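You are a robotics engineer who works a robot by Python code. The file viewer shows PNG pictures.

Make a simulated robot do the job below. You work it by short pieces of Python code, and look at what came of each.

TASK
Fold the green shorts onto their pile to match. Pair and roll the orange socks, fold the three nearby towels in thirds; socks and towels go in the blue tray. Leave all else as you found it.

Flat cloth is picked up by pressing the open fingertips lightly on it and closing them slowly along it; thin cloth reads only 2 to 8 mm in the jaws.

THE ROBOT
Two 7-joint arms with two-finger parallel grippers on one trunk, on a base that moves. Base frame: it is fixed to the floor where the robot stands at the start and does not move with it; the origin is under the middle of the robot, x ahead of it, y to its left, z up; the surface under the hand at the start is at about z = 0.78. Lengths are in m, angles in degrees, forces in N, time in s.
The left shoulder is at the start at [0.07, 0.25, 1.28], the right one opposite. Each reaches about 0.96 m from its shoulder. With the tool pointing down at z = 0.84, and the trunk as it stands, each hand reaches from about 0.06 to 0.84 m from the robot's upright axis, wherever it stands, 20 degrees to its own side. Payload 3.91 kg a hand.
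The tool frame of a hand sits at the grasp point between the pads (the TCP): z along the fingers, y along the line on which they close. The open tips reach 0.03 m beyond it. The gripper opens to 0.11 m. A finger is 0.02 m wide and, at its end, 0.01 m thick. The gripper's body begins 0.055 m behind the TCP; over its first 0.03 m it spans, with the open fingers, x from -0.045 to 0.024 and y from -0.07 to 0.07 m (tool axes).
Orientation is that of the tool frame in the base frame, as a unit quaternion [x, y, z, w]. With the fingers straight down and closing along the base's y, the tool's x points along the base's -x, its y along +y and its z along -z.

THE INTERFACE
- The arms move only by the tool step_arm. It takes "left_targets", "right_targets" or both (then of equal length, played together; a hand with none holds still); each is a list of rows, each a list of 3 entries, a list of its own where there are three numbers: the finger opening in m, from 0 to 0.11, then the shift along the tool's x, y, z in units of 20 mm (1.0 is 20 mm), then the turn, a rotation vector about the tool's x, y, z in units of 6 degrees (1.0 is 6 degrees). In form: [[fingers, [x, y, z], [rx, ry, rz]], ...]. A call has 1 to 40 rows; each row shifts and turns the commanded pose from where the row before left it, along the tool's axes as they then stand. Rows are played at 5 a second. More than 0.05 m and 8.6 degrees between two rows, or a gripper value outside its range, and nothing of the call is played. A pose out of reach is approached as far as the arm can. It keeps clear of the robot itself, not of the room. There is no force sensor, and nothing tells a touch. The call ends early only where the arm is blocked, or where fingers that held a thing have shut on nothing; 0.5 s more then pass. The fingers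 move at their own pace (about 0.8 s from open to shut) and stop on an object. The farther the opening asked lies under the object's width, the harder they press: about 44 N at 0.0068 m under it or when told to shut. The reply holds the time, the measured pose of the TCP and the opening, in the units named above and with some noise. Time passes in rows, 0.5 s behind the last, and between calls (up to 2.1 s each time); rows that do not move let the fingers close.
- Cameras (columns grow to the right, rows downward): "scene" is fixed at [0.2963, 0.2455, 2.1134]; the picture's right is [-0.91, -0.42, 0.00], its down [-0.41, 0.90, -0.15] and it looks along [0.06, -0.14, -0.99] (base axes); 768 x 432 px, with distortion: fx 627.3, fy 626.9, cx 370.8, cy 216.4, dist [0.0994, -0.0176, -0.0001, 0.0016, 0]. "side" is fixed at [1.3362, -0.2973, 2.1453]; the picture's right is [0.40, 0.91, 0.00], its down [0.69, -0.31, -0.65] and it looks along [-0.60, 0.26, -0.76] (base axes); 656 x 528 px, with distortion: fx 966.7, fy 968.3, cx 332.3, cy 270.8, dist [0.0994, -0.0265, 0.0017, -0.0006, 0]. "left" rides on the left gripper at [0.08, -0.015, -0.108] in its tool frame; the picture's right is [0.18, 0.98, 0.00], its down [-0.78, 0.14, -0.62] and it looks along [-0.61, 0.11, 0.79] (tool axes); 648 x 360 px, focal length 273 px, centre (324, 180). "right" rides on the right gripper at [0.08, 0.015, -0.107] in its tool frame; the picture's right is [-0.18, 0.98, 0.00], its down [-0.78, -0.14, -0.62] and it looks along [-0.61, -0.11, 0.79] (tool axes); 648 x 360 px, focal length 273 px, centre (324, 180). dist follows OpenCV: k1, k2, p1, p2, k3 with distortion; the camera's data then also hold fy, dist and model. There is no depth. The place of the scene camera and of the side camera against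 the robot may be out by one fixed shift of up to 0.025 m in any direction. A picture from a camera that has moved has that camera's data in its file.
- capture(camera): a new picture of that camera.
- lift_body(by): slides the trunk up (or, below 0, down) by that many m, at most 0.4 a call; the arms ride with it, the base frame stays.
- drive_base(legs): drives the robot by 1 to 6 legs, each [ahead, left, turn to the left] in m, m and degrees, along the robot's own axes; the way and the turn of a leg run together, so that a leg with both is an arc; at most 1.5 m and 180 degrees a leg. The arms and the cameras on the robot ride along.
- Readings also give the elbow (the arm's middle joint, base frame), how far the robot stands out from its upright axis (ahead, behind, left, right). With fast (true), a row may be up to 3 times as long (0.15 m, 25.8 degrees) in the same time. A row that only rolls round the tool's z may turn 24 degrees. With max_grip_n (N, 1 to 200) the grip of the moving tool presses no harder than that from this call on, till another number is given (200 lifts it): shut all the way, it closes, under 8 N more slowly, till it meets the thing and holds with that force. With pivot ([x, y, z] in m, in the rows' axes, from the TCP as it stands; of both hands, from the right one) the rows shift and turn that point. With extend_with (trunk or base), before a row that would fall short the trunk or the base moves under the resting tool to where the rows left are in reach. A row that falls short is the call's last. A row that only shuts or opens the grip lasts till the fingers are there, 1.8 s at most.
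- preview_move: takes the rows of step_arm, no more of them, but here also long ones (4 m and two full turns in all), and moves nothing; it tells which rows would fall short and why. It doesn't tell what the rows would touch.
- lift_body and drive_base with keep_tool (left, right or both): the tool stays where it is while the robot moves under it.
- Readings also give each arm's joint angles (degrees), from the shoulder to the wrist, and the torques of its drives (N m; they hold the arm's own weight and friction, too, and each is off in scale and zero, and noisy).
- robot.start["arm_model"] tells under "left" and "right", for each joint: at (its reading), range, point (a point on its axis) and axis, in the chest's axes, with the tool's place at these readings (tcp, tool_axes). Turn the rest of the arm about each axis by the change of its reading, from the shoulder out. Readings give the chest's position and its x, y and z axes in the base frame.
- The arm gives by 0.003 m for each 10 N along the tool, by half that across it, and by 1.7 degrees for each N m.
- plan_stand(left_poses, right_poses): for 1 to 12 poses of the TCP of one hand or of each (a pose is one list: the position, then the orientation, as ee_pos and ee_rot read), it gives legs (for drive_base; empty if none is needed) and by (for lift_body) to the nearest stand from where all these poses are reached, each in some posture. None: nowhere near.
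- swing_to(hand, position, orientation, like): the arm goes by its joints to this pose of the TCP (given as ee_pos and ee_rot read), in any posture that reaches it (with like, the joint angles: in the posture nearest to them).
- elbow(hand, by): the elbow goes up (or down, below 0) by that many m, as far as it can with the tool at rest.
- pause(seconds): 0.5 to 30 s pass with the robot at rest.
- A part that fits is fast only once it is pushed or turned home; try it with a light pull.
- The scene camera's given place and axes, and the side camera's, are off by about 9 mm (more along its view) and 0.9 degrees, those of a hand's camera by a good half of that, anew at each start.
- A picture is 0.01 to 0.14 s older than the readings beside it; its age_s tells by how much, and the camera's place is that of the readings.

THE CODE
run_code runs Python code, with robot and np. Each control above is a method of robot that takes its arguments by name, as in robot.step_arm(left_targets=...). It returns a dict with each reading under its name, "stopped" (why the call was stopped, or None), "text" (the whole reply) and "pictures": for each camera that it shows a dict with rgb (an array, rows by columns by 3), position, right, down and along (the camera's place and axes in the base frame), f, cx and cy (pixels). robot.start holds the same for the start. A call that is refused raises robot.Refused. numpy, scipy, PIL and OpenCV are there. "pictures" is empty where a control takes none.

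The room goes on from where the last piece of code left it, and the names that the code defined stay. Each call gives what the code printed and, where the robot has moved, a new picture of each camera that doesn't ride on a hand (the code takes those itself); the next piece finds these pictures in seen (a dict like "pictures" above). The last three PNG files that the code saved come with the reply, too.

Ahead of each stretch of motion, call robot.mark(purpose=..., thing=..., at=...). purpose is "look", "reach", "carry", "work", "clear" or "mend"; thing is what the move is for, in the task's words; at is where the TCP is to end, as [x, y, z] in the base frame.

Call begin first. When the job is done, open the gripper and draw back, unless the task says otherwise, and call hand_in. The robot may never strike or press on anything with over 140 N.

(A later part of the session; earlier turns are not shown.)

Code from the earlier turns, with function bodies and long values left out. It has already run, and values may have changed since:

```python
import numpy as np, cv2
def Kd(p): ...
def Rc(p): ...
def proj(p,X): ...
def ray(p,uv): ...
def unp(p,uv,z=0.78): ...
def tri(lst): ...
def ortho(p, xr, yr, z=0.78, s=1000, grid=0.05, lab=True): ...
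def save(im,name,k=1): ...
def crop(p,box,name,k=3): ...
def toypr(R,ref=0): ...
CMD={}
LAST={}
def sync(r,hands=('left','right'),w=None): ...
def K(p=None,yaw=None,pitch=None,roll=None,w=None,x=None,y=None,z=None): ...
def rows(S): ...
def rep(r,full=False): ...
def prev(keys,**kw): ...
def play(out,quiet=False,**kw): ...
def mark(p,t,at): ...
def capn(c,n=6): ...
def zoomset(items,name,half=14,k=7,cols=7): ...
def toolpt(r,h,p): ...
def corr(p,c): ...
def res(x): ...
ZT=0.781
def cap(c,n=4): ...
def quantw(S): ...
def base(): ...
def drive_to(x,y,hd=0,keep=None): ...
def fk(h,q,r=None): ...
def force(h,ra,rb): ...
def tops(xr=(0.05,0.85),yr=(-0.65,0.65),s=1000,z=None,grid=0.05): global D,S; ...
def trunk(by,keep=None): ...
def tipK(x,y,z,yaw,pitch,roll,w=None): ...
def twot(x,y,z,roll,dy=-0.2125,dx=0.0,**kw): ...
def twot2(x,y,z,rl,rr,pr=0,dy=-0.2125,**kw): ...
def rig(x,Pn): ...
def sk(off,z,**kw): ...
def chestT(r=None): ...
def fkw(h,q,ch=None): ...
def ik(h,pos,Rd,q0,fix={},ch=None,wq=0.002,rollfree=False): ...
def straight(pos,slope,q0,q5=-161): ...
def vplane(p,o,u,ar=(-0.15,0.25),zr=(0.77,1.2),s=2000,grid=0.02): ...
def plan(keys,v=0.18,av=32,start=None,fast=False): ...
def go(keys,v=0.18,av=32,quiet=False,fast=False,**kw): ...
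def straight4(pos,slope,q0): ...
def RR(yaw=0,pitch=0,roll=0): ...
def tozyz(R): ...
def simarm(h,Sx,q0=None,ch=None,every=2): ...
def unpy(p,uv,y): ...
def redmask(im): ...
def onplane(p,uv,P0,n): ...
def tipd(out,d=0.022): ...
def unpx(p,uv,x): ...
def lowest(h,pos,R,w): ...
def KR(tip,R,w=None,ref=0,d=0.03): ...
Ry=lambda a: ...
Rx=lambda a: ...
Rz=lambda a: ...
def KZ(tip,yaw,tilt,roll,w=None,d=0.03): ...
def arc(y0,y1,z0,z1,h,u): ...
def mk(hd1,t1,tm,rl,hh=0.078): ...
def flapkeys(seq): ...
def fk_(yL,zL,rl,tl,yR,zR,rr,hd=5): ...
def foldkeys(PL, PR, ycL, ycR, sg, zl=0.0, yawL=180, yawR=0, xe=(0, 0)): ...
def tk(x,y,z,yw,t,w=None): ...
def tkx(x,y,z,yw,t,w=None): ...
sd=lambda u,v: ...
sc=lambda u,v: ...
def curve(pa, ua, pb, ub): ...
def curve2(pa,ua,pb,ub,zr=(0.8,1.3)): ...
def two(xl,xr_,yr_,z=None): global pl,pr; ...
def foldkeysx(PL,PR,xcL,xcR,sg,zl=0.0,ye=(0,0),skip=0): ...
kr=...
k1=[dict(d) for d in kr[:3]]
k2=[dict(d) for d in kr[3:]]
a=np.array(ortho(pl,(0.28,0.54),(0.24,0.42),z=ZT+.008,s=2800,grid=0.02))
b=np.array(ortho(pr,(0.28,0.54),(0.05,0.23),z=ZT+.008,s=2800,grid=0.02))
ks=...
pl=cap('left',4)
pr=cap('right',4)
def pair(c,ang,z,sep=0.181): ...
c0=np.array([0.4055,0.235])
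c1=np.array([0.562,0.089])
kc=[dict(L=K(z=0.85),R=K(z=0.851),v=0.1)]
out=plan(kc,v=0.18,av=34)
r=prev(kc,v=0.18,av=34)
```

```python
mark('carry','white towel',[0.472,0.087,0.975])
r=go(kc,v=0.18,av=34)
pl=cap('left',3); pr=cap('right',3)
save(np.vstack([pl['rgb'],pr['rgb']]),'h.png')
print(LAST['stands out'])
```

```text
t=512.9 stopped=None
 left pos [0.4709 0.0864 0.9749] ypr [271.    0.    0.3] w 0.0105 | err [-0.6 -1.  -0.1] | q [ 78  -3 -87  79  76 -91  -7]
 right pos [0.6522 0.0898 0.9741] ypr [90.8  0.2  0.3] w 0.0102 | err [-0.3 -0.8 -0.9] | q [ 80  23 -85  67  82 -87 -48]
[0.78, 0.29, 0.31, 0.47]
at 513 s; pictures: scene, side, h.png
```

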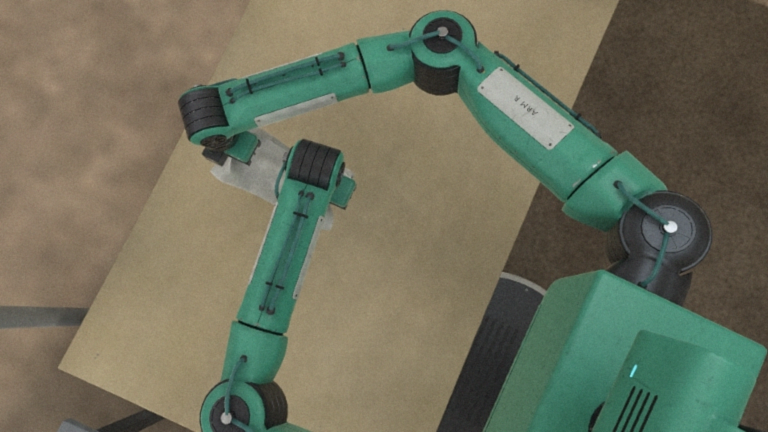

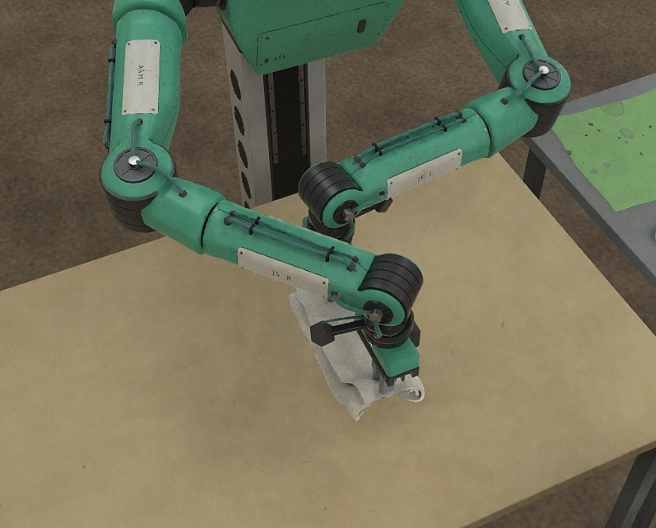

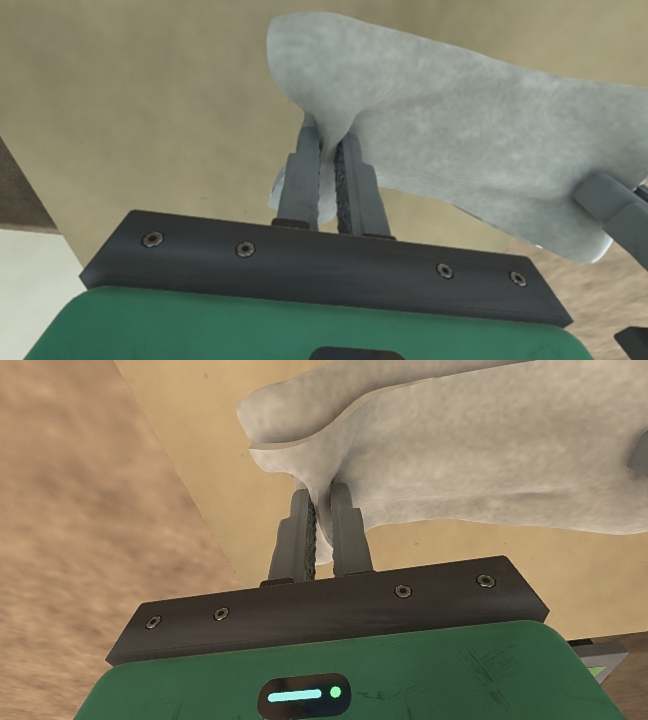

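```python
mark('carry','white towel',[0.565,-0.824,0.975])
r=drive_to(0.018,-0.668)
CMD['left'][3]%=360
print(CMD)
pl=cap('left',4); pr=cap('right',4)
save(np.vstack([pl['rgb'],pr['rgb']]),'h.png')
save(np.hstack([np.array(ortho(pl,(0.45,0.87),(-1.1,-0.6),z=0.80,s=1400)),np.array(ortho(pr,(0.45,0.87),(-1.1,-0.6),z=0.80,s=1400))]),'o1.png')
```

```text
base [0.0169, -0.6663, -1.3] chest [0.0233, -0.6693, 1.2483] out [0.78, 0.29, 0.31, 0.47]
t=518.2 stopped=None
 left pos [ 0.5575 -0.8316  0.9746] ypr [2.703e+02 1.000e-01 4.000e-01] w 0.0105 | err [0. 0. 0.] | q [ 78  -3 -87  79  76 -91  -7]
 right pos [ 0.7387 -0.8305  0.9736] ypr [90.3  0.2  0.3] w 0.0102 | err [0. 0. 0.] | q [ 80  23 -85  67  82 -87 -48]
{'left': array([ 5.57500000e-01, -8.31600000e-01,  9.74600000e-01,  2.70323872e+02,
        8.21852701e-02,  4.04969562e-01,  0.00000000e+00]), 'right': array([ 0.7387    , -0.8305    ,  0.9736    , 90.32370152,  0.16299571,
        0.32370152,  0.        ])}
at 518 s; pictures: scene, side, h.png, o1.png
```

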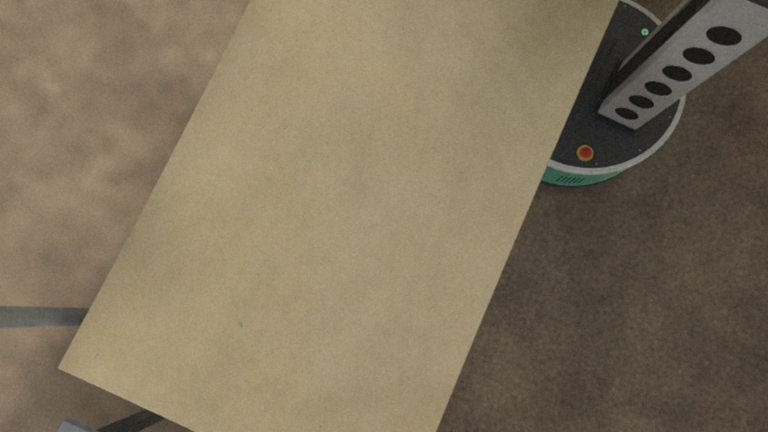

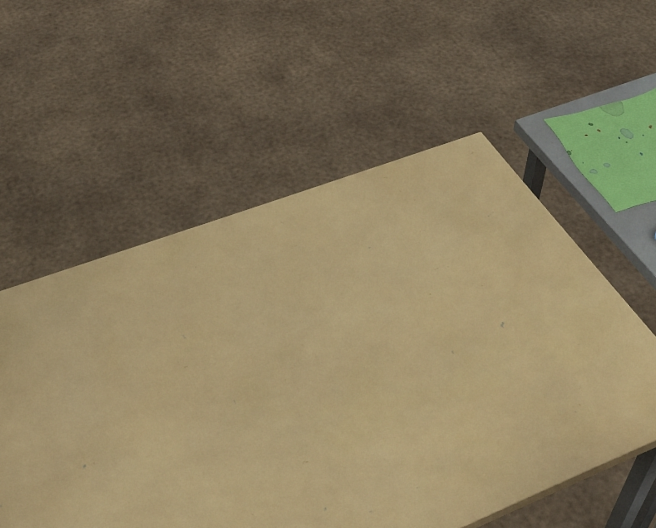

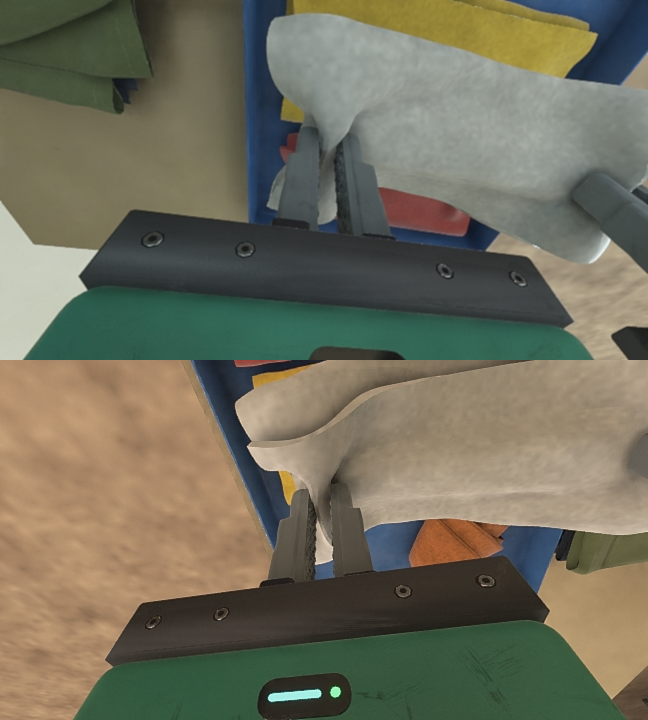

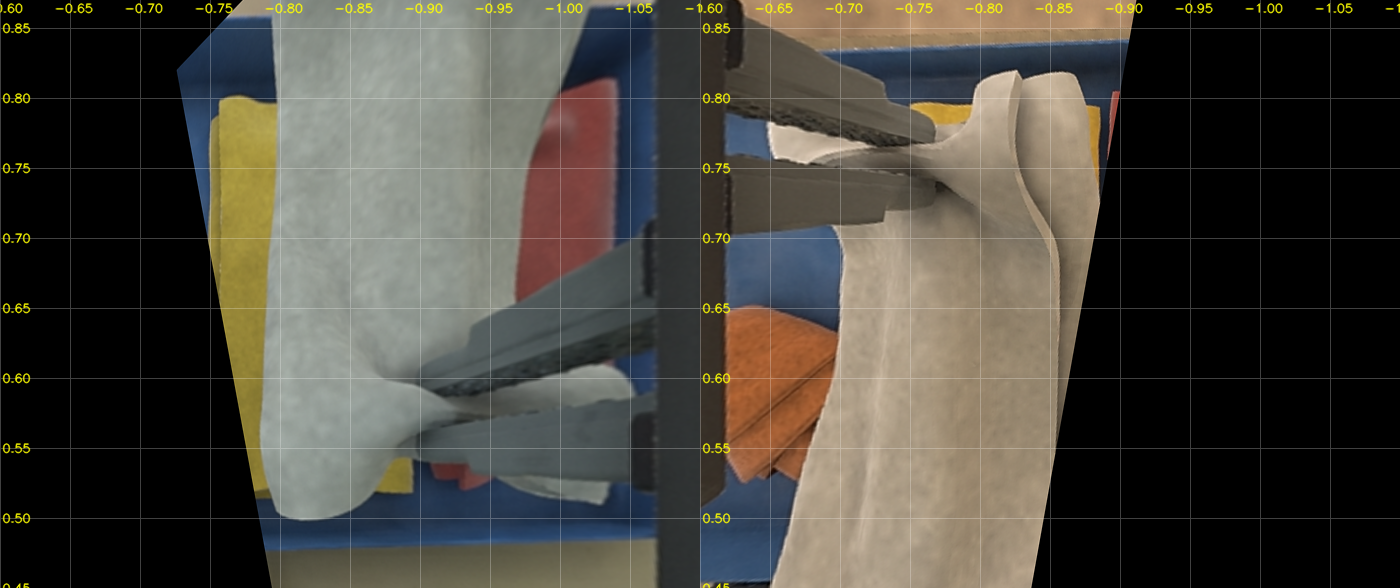

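```python
kd=[dict(L=K((0.566,-0.822,0.885),yaw=270.6,pitch=0,roll=0),R=K((0.747,-0.820,0.885),yaw=90.6,pitch=0,roll=0),v=0.15),
    dict(L=K(z=0.848),R=K(z=0.848),v=0.07),
    dict(L=K(z=0.832),R=K(z=0.832),v=0.04,stop=True)]
r=prev(kd); print(r['text'][:200])
if 'every row' in r['text']:
    mark('carry','white towel',[0.566,-0.822,0.832])
    r=go(kd)
    pl=cap('left',4); pr=cap('right',4)
    save(np.vstack([pl['rgb'],pr['rgb']]),'h.png')
    save(np.hstack([np.array(ortho(pl,(0.45,0.87),(-1.0,-0.65),z=0.805,s=1600)),np.array(ortho(pr,(0.45,0.87),(-1.0,-0.65),z=0.805,s=1600))]),'o1.png')
```

```text
rows 8 step 1 every row is in reach
every row is in reach
t=520.1 stopped=None
 left pos [ 0.5668 -0.8211  0.8379] ypr [270.6   0.3   0.5] w 0.0105 | err [0.8 0.9 5.9] | q [ 68  -3 -93  70  69 -80 -13]
 right pos [ 0.7462 -0.818   0.8384] ypr [90.5  0.2 -0. ] w 0.0102 | err [-0.8  2.   6.4] | q [ 71  16 -88  54  77 -76 -53]
at 520 s; pictures: scene, side, h.png, o1.png
```

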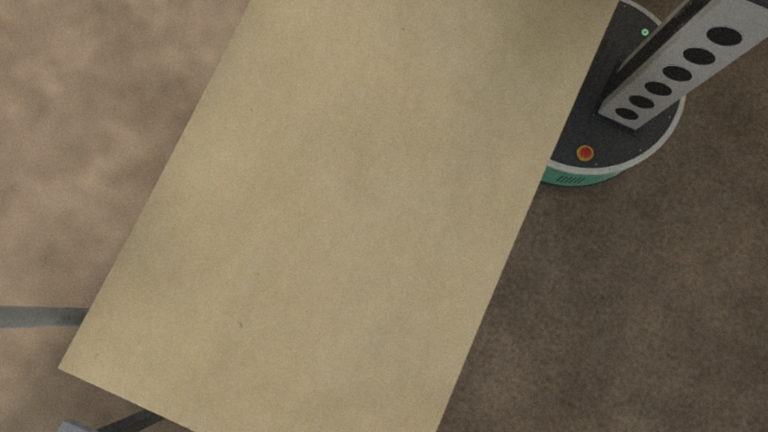

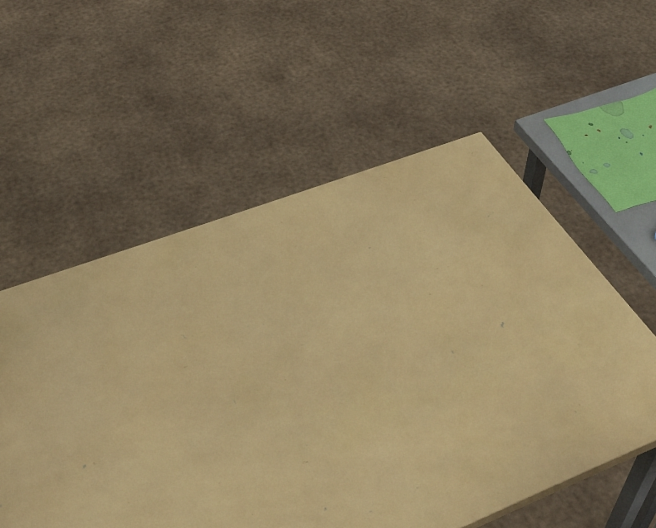

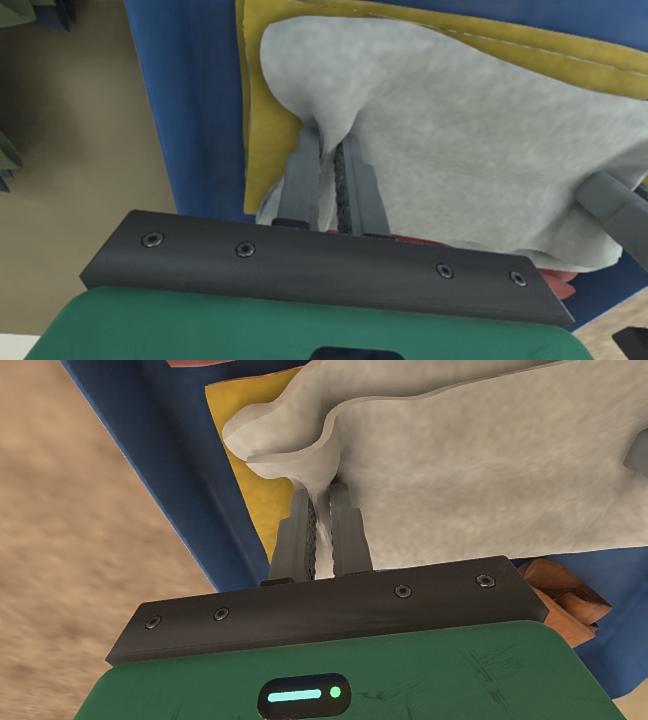

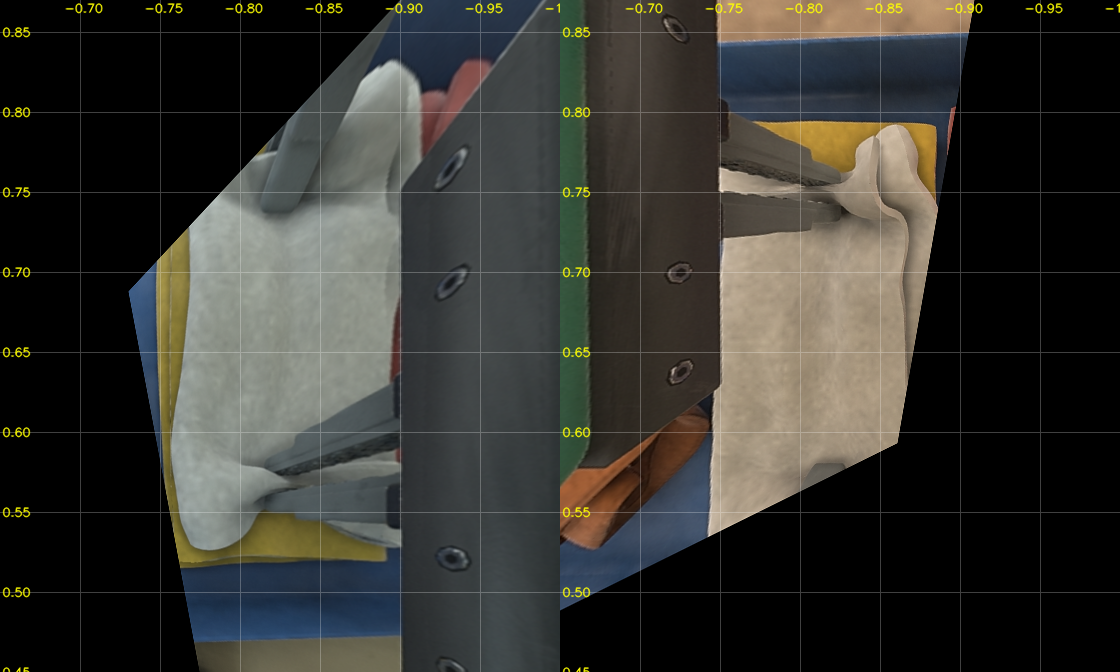

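```python
ko=[dict(L=K(z=0.835),R=K(z=0.8355),t=0.2),
    dict(L=K(x=0.549,z=0.8345,w=0.05),R=K(x=0.764,z=0.835,w=0.05),t=1.4,stop=True),
    dict(L=K(z=0.87),R=K(z=0.87),v=0.1),
    dict(L=K((0.555,-0.84,0.95)),R=K((0.745,-0.90,0.95)),v=0.15,stop=True)]
r=prev(ko); print(r['text'][:200])
out=plan(ko); print(np.round(out['left'][:,[0,1,2,6]],4))
if 'every row' in r['text']:
    mark('clear','white towel',[0.555,-0.84,0.95])
    r=go(ko)
    pl=cap('left',4); pr=cap('right',4)
    save(np.vstack([pl['rgb'],pr['rgb']]),'h.png')
    save(np.hstack([np.array(ortho(pl,(0.45,0.87),(-1.1,-0.65),z=0.805,s=1600)),np.array(ortho(pr,(0.45,0.87),(-1.1,-0.65),z=0.805,s=1600))]),'o1.png')
```

```text
rows 14 step 1 every row is in reach
every row is in reach
[[ 0.566  -0.822   0.832   0.    ]
 [ 0.566  -0.822   0.835   0.    ]
 [ 0.5651 -0.822   0.835   0.    ]
 [ 0.5626 -0.822   0.8349  0.0099]
 [ 0.5593 -0.822   0.8348  0.0197]
 [ 0.5557 -0.822   0.8347  0.0303]
 [ 0.5524 -0.822   0.8346  0.0401]
 [ 0.5499 -0.822   0.8345  0.05  ]
 [ 0.549  -0.822   0.8345  0.05  ]
 [ 0.549  -0.822   0.8489  0.05  ]
 [ 0.549  -0.822   0.8719  0.05  ]
 [ 0.5501 -0.8252  0.8953  0.05  ]
 [ 0.5521 -0.8313  0.9209  0.05  ]
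 [ 0.5541 -0.8373  0.9415  0.05  ]
 [ 0.555  -0.84    0.95    0.05  ]]
t=523.3 stopped=None
 left pos [ 0.5553 -0.8391  0.951 ] ypr [ 2.709e+02 -0.000e+00 -2.000e-01] w 0.0502 | err [0.3 0.9 1. ] | q [ 76  -4 -88  77  75 -90  -8]
 right pos [ 0.7449 -0.8992  0.9504] ypr [90.5 -0.  -0.2] w 0.0499 | err [-0.1  0.8  0.4] | q [ 78  29 -85  67  80 -85 -54]
at 523 s; pictures: scene, side, h.png, o1.png
```

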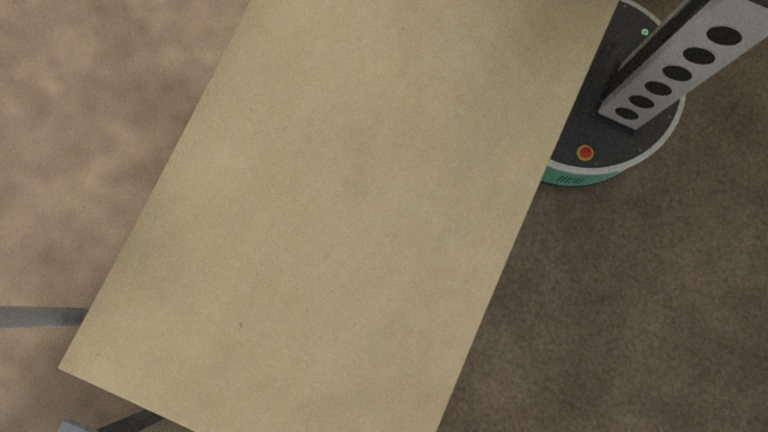

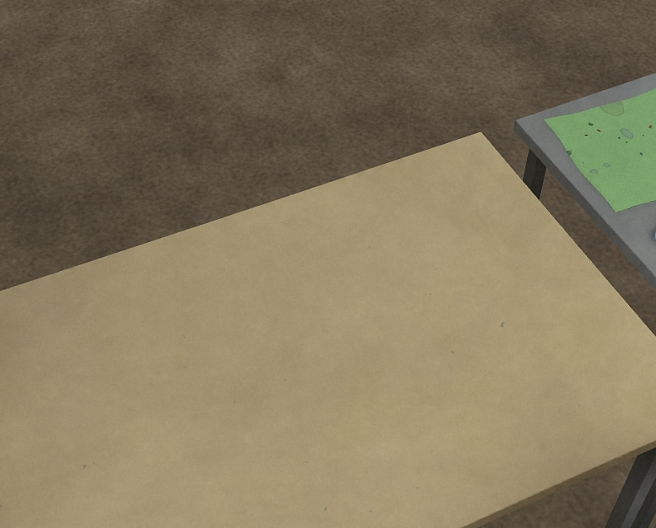

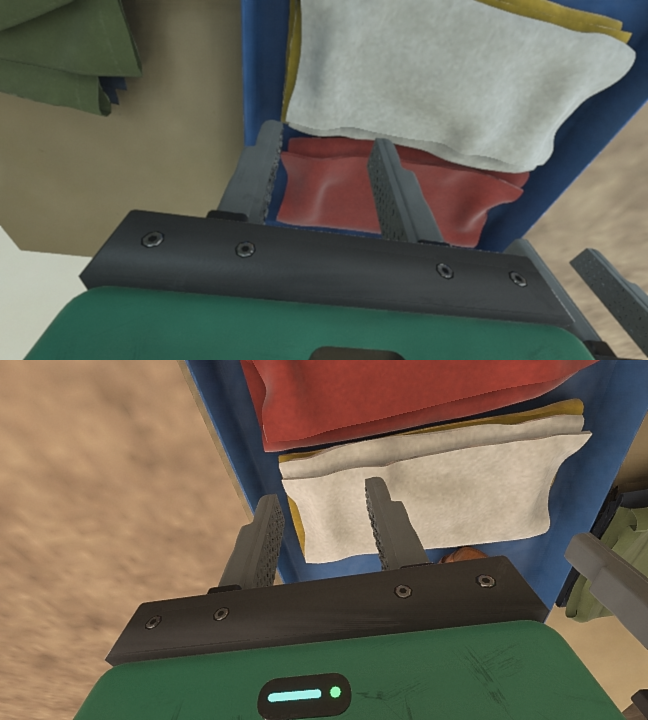

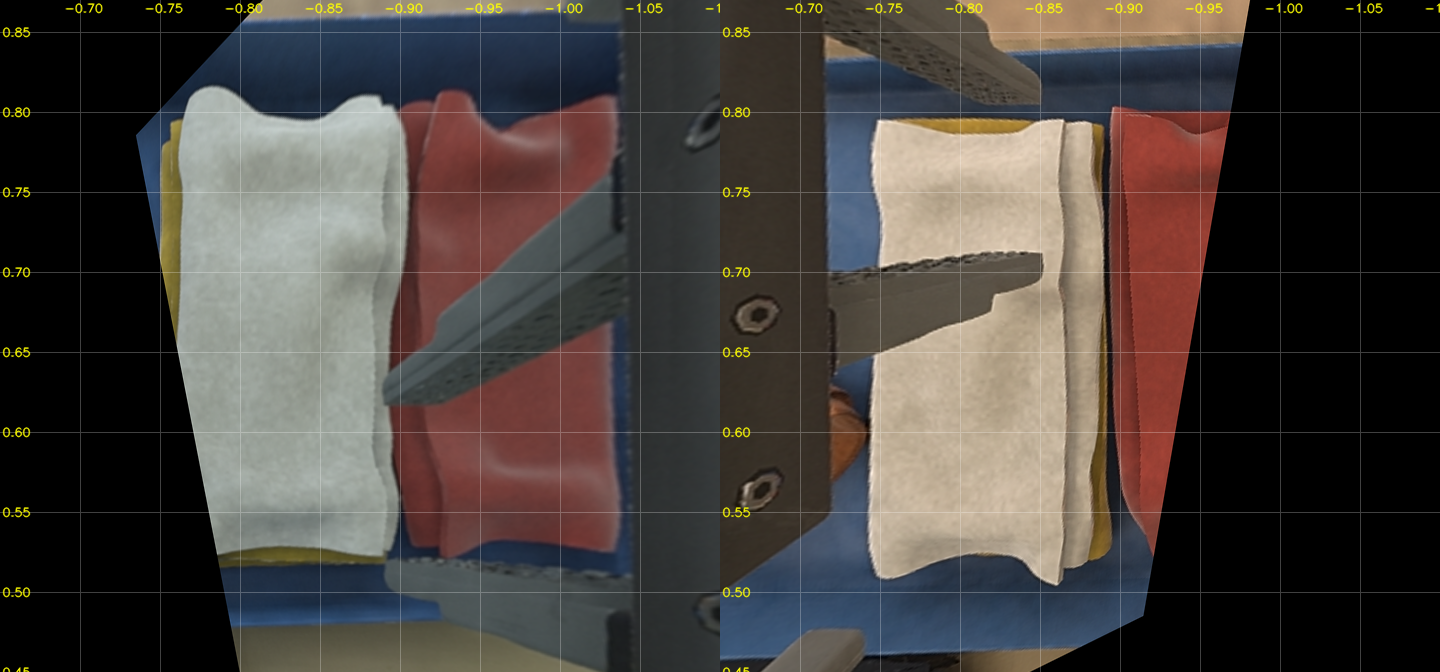

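```python
pl=cap('left',8); pr=cap('right',8)
from PIL import Image
def big(p,box,k=3):
    a=p['raw']['rgb'] if 'raw' in p else p['rgb']
    im=Image.fromarray(a).crop(box); return np.array(im.resize((im.width*k,im.height*k),Image.LANCZOS))
save(big(pl,(240,0,648,270)),'a.png'); save(big(pr,(220,0,630,240)),'b.png')
print(pl['position'],pr['position'])
```

```text
[ 0.53895065 -0.76221117  1.05695691] [ 0.73143175 -0.97813154  1.06114265]
at 523 s; pictures: a.png, b.png
```

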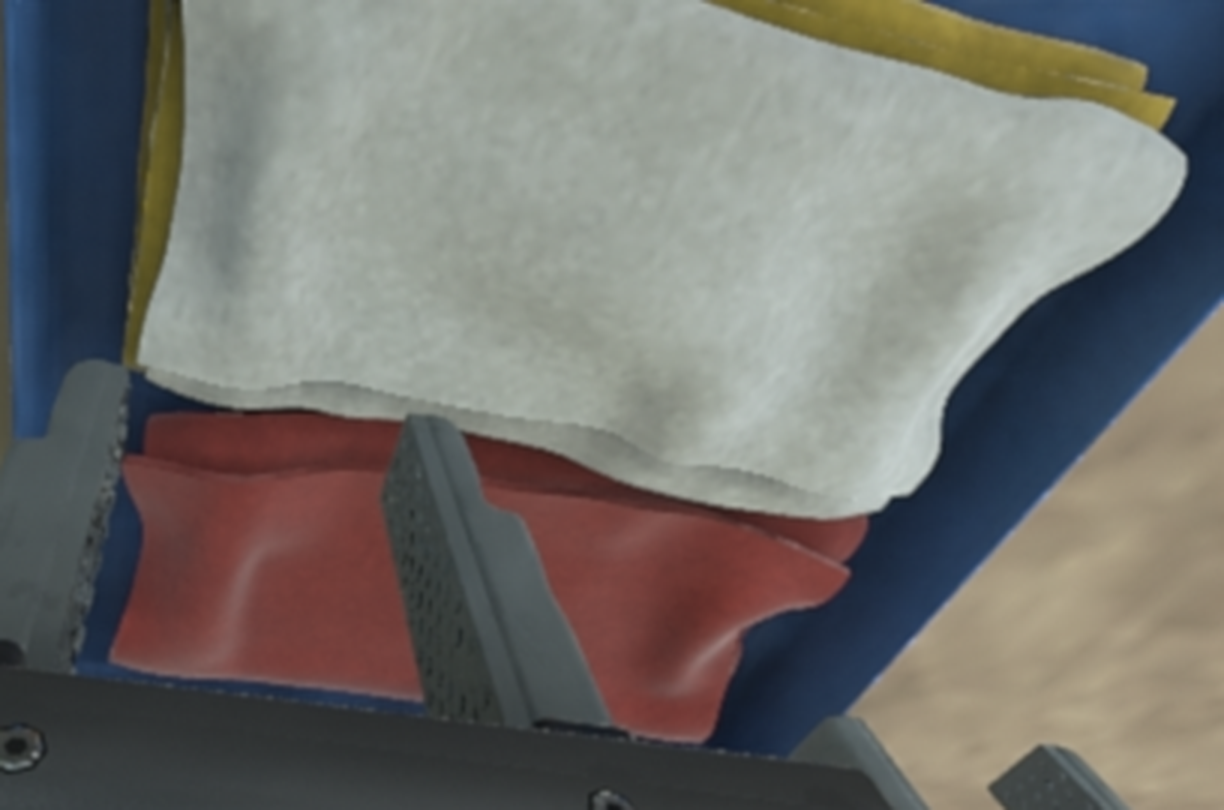

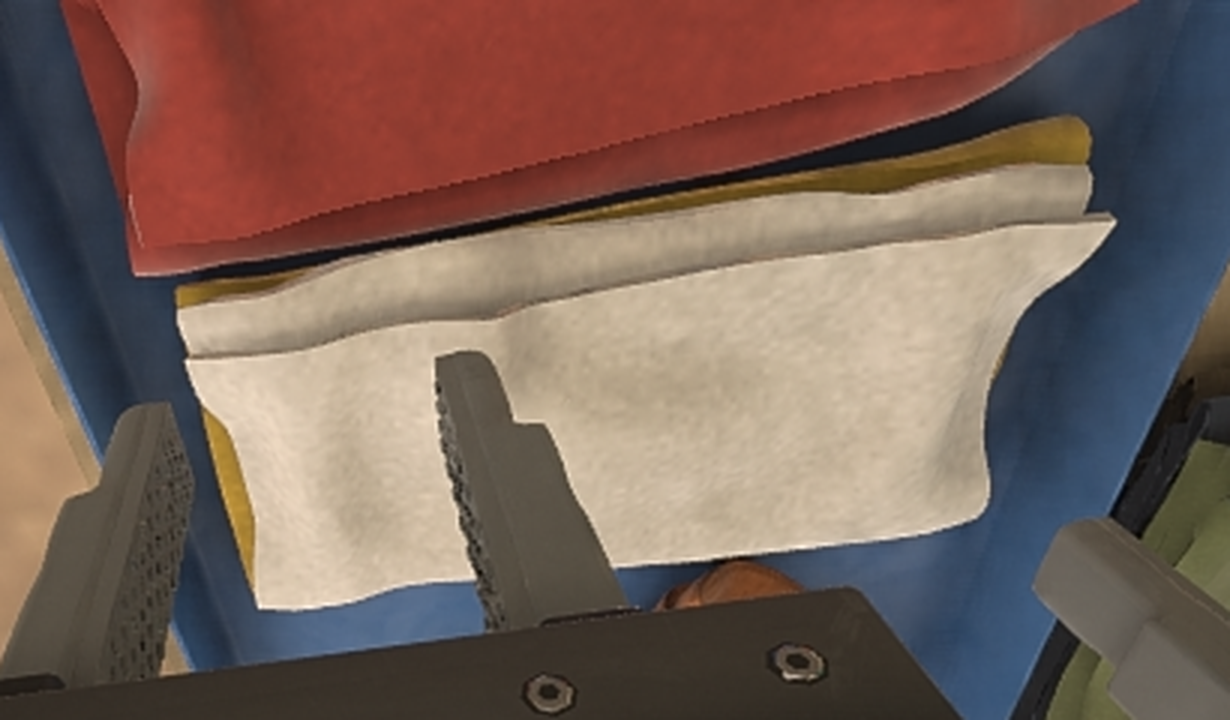

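```python
kh=[dict(L=K((0.52,-0.62,0.98),w=0.11),R=K((0.755,-0.968,0.862),w=0.02),stop=True)]
r=prev(kh); print(r['text'][:200])
pl0=pl; pr0=pr
if 'every row' in r['text']:
    mark('reach','red towel',[0.755,-0.968,0.862])
    r=go(kh)
    pl=cap('left',8); pr=cap('right',8)
    save(big(pl,(150,0,648,280),2),'a.png'); save(big(pr,(150,0,648,280),2),'b.png')
    save(np.hstack([np.array(ortho(pl0,(0.48,0.86),(-1.08,-0.86),z=0.80,s=2400,grid=0.02)),np.array(ortho(pr,(0.48,0.86),(-1.08,-0.86),z=0.80,s=2400,grid=0.02))]),'o1.png')
```

```text
rows 7 step 1 every row is in reach
every row is in reach
t=525.8 stopped=None
 left pos [ 0.5192 -0.6194  0.9801] ypr [ 2.706e+02 -0.000e+00 -2.000e-01] w 0.1100 | err [-0.8  0.6  0.1] | q [ 76  28 -85 110  77 -92  -7]
 right pos [ 0.7541 -0.9658  0.8631] ypr [90.6 -0.   0. ] w 0.0199 | err [-0.9  2.2  1.1] | q [ 72  30 -86  57  80 -77 -64]
at 526 s; pictures: scene, side, a.png, b.png, o1.png
```

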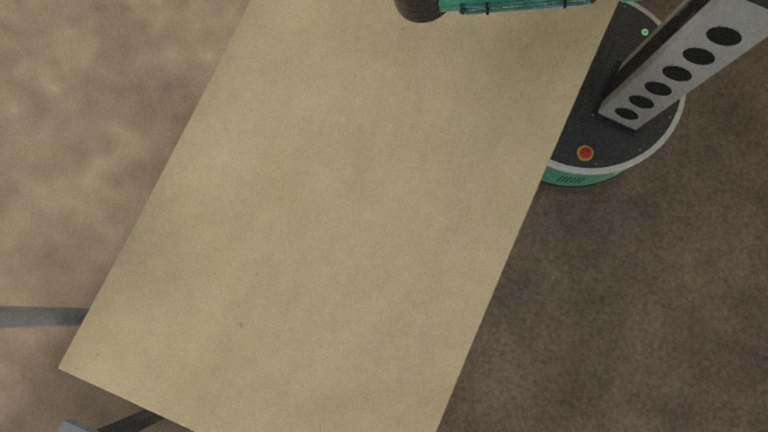

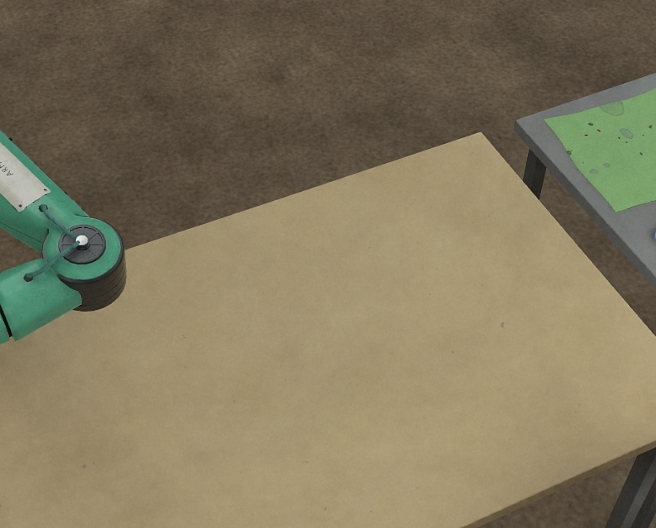

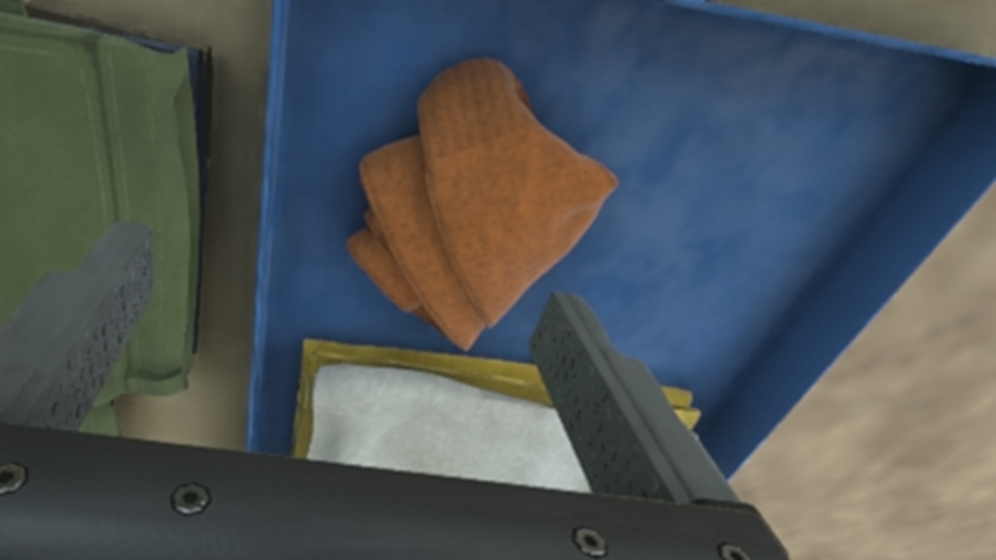

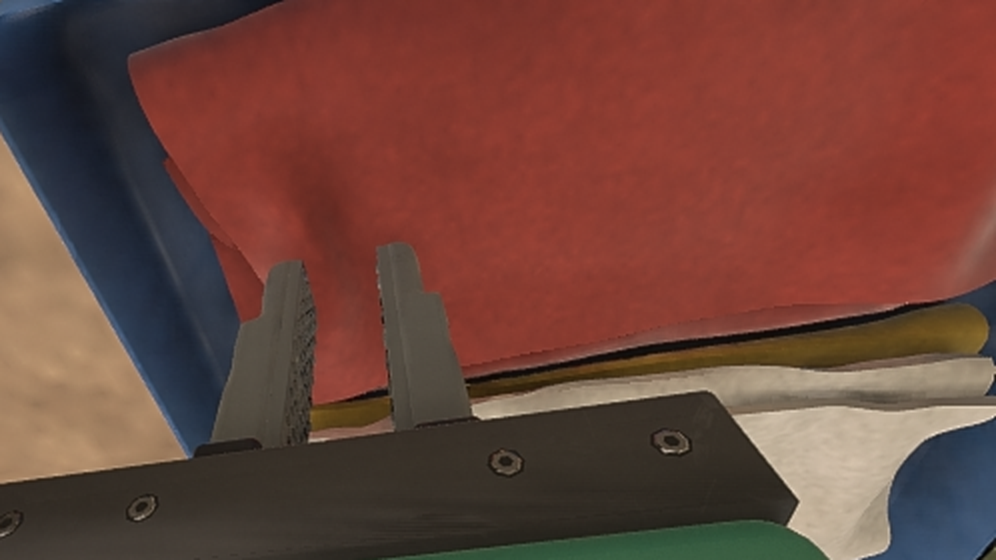

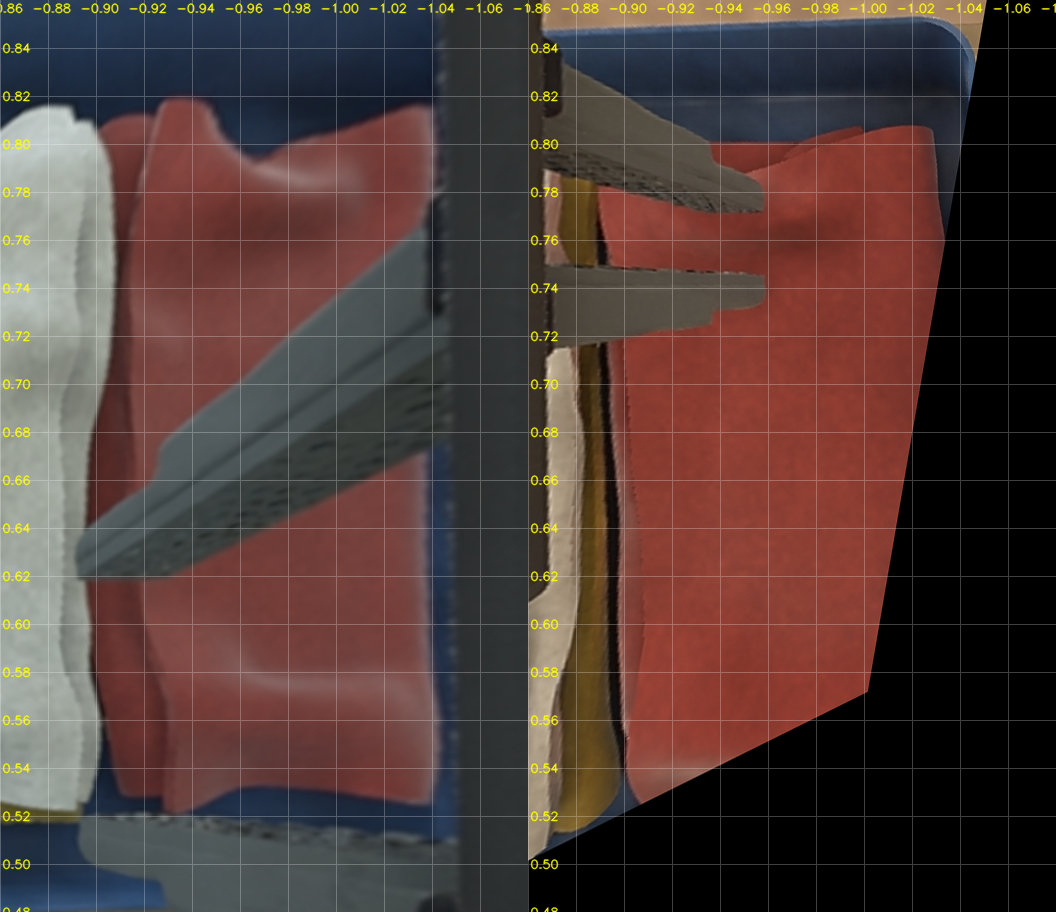

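```python
k1=[dict(R=K((0.754,-0.964,0.835)),v=0.1),
    dict(R=K(z=0.8238),v=0.04,stop=True),
    dict(R=K(x=0.768,w=0.048),t=1.0,stop=True)]
r=prev(k1); print(r['text'][:200])
if 'every row' in r['text']:
    mark('work','red towel',[0.768,-0.964,0.824])
    r=go(k1)
    k2=[dict(R=K((0.765,-0.965,0.85)),v=0.1),dict(R=K((0.67,-0.975,0.872),w=0.036)),dict(R=K((0.573,-0.982,0.858)),stop=True)]
    r=prev(k2); print(r['text'][:200])
    if 'every row' in r['text']:
        mark('reach','red towel',[0.573,-0.982,0.858])
        r=go(k2)
    pr=cap('right',8)
    save(big(pr,(0,0,648,280),2),'b.png')
    save(np.array(ortho(pr,(0.48,0.86),(-1.08,-0.86),z=0.80,s=2400,grid=0.02)),'o1.png')
```

```text
rows 8 step 1 every row is in reach
every row is in reach
t=527.7 stopped=None
 left pos [ 0.5188 -0.6191  0.9802] ypr [270.6  -0.    0. ] w 0.1100 | err [-1.2  0.9  0.2] | q [ 76  28 -85 110  77 -92  -7]
 right pos [ 0.7673 -0.9619  0.8275] ypr [90.6  0.1  0.2] w 0.0472 | err [-0.7  2.1  3.7] | q [ 70  25 -86  48  79 -75 -69]
rows 7 step 1 every row is in reach
every row is in reach
t=529.6 stopped=None
 left pos [ 0.5195 -0.6197  0.9801] ypr [ 2.706e+02 -0.000e+00 -2.000e-01] w 0.1100 | err [-0.5  0.3  0.1] | q [ 76  28 -85 110  77 -92  -7]
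 right pos [ 0.5722 -0.9797  0.859 ] ypr [90.6 -0.1 -0.1] w 0.0357 | err [-0.8  2.3  1. ] | q [ 68  53 -89 100  73 -75 -43]
at 530 s; pictures: scene, side, b.png, o1.png
```

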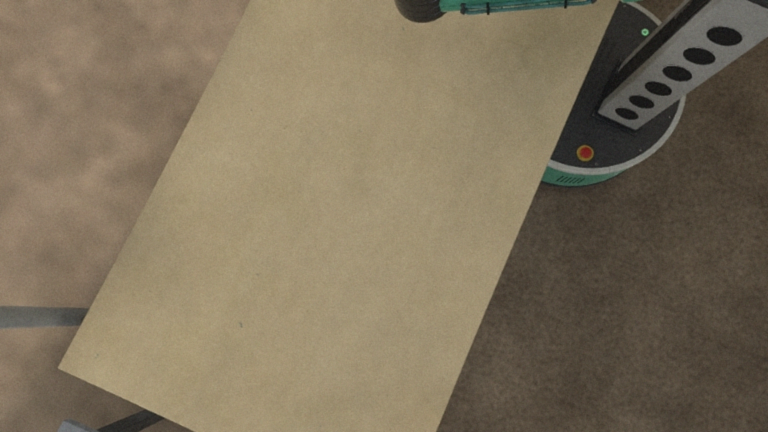

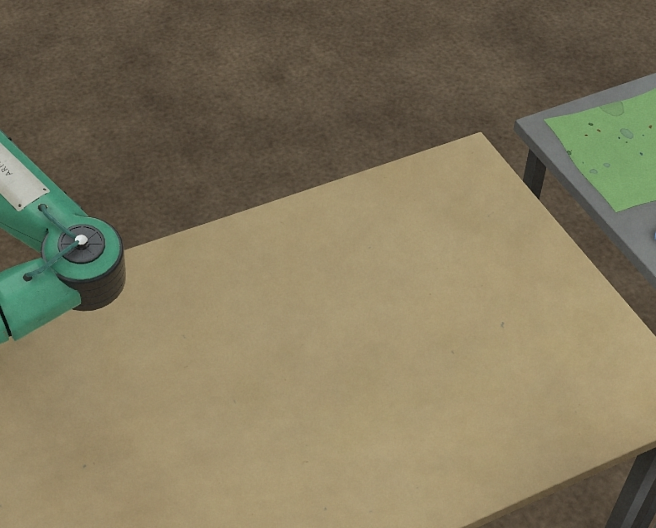

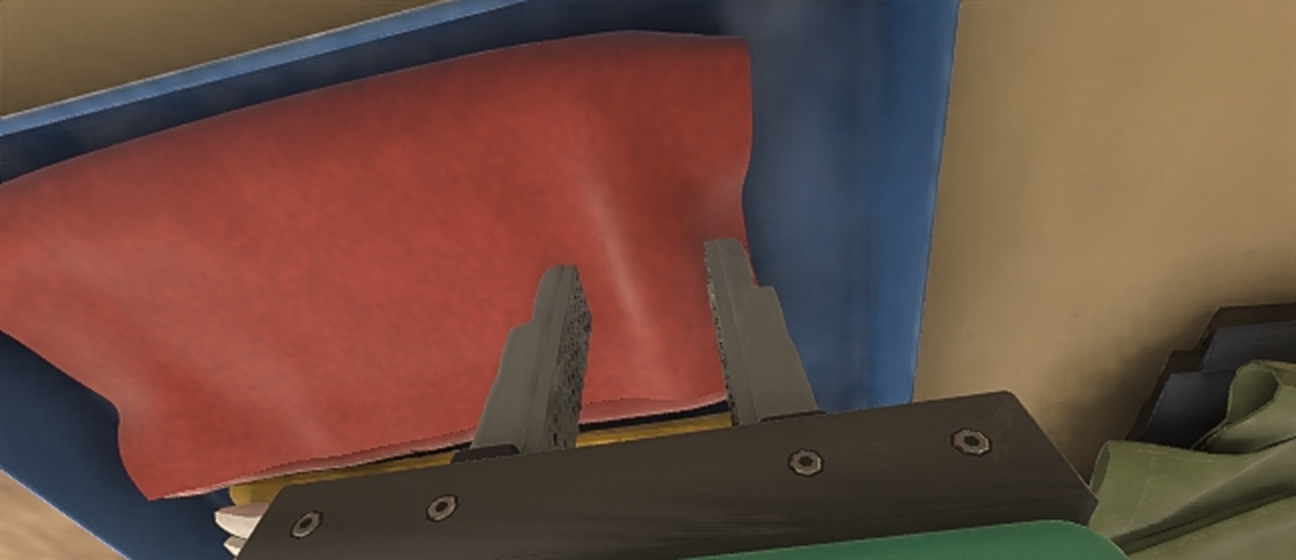

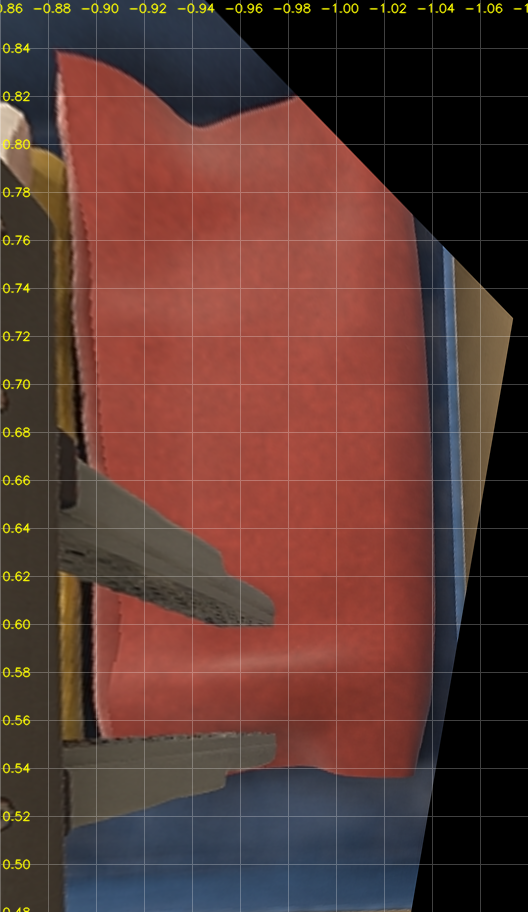

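```python
k1=[dict(R=K((0.580,-0.978,0.835),w=0.042),v=0.1),
    dict(R=K(z=0.8245),v=0.04,stop=True),
    dict(R=K(x=0.570,w=0.062),t=1.0,stop=True)]
r=prev(k1); print(r['text'][:200])
if 'every row' in r['text']:
    mark('work','red towel',[0.570,-0.978,0.8245])
    r=go(k1)
    k2=[dict(R=K(z=0.86),v=0.1),dict(R=K((0.60,-0.965,0.98),w=0.11),stop=True)]
    r=prev(k2); print(r['text'][:200])
    if 'every row' in r['text']:
        mark('clear','red towel',[0.60,-0.965,0.98])
        r=go(k2)
    pr=cap('right',8); pl=cap('left',8)
    save(big(pr,(0,0,648,280),2),'b.png')
    save(np.array(ortho(pr,(0.48,0.86),(-1.08,-0.7),z=0.805,s=2400,grid=0.02)),'o1.png')
    save(np.array(ortho(pl,(0.48,0.76),(-0.78,-0.52),z=0.82,s=3000,grid=0.02)),'o2.png')
```

```text
rows 8 step 1 every row is in reach
every row is in reach
t=531.5 stopped=None
 left pos [ 0.5191 -0.6196  0.9802] ypr [ 2.706e+02 -0.000e+00 -2.000e-01] w 0.1100 | err [-0.9  0.4  0.2] | q [ 76  28 -85 110  77 -92  -7]
 right pos [ 0.5695 -0.9759  0.8264] ypr [90.6  0.2 -0.5] w 0.0597 | err [-0.5  2.1  1.9] | q [ 64  51 -90  98  70 -72 -42]
rows 6 step 1 every row is in reach
every row is in reach
t=533.3 stopped=None
 left pos [ 0.5192 -0.6198  0.9802] ypr [ 2.706e+02 -0.000e+00 -2.000e-01] w 0.1100 | err [-0.8  0.2  0.2] | q [ 76  28 -85 110  77 -92  -7]
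 right pos [ 0.5988 -0.9629  0.9816] ypr [90.6  0.2 -0.2] w 0.1097 | err [-1.2  2.1  1.6] | q [ 77  52 -84 101  81 -87 -42]
at 533 s; pictures: scene, side, b.png, o1.png, o2.png
```

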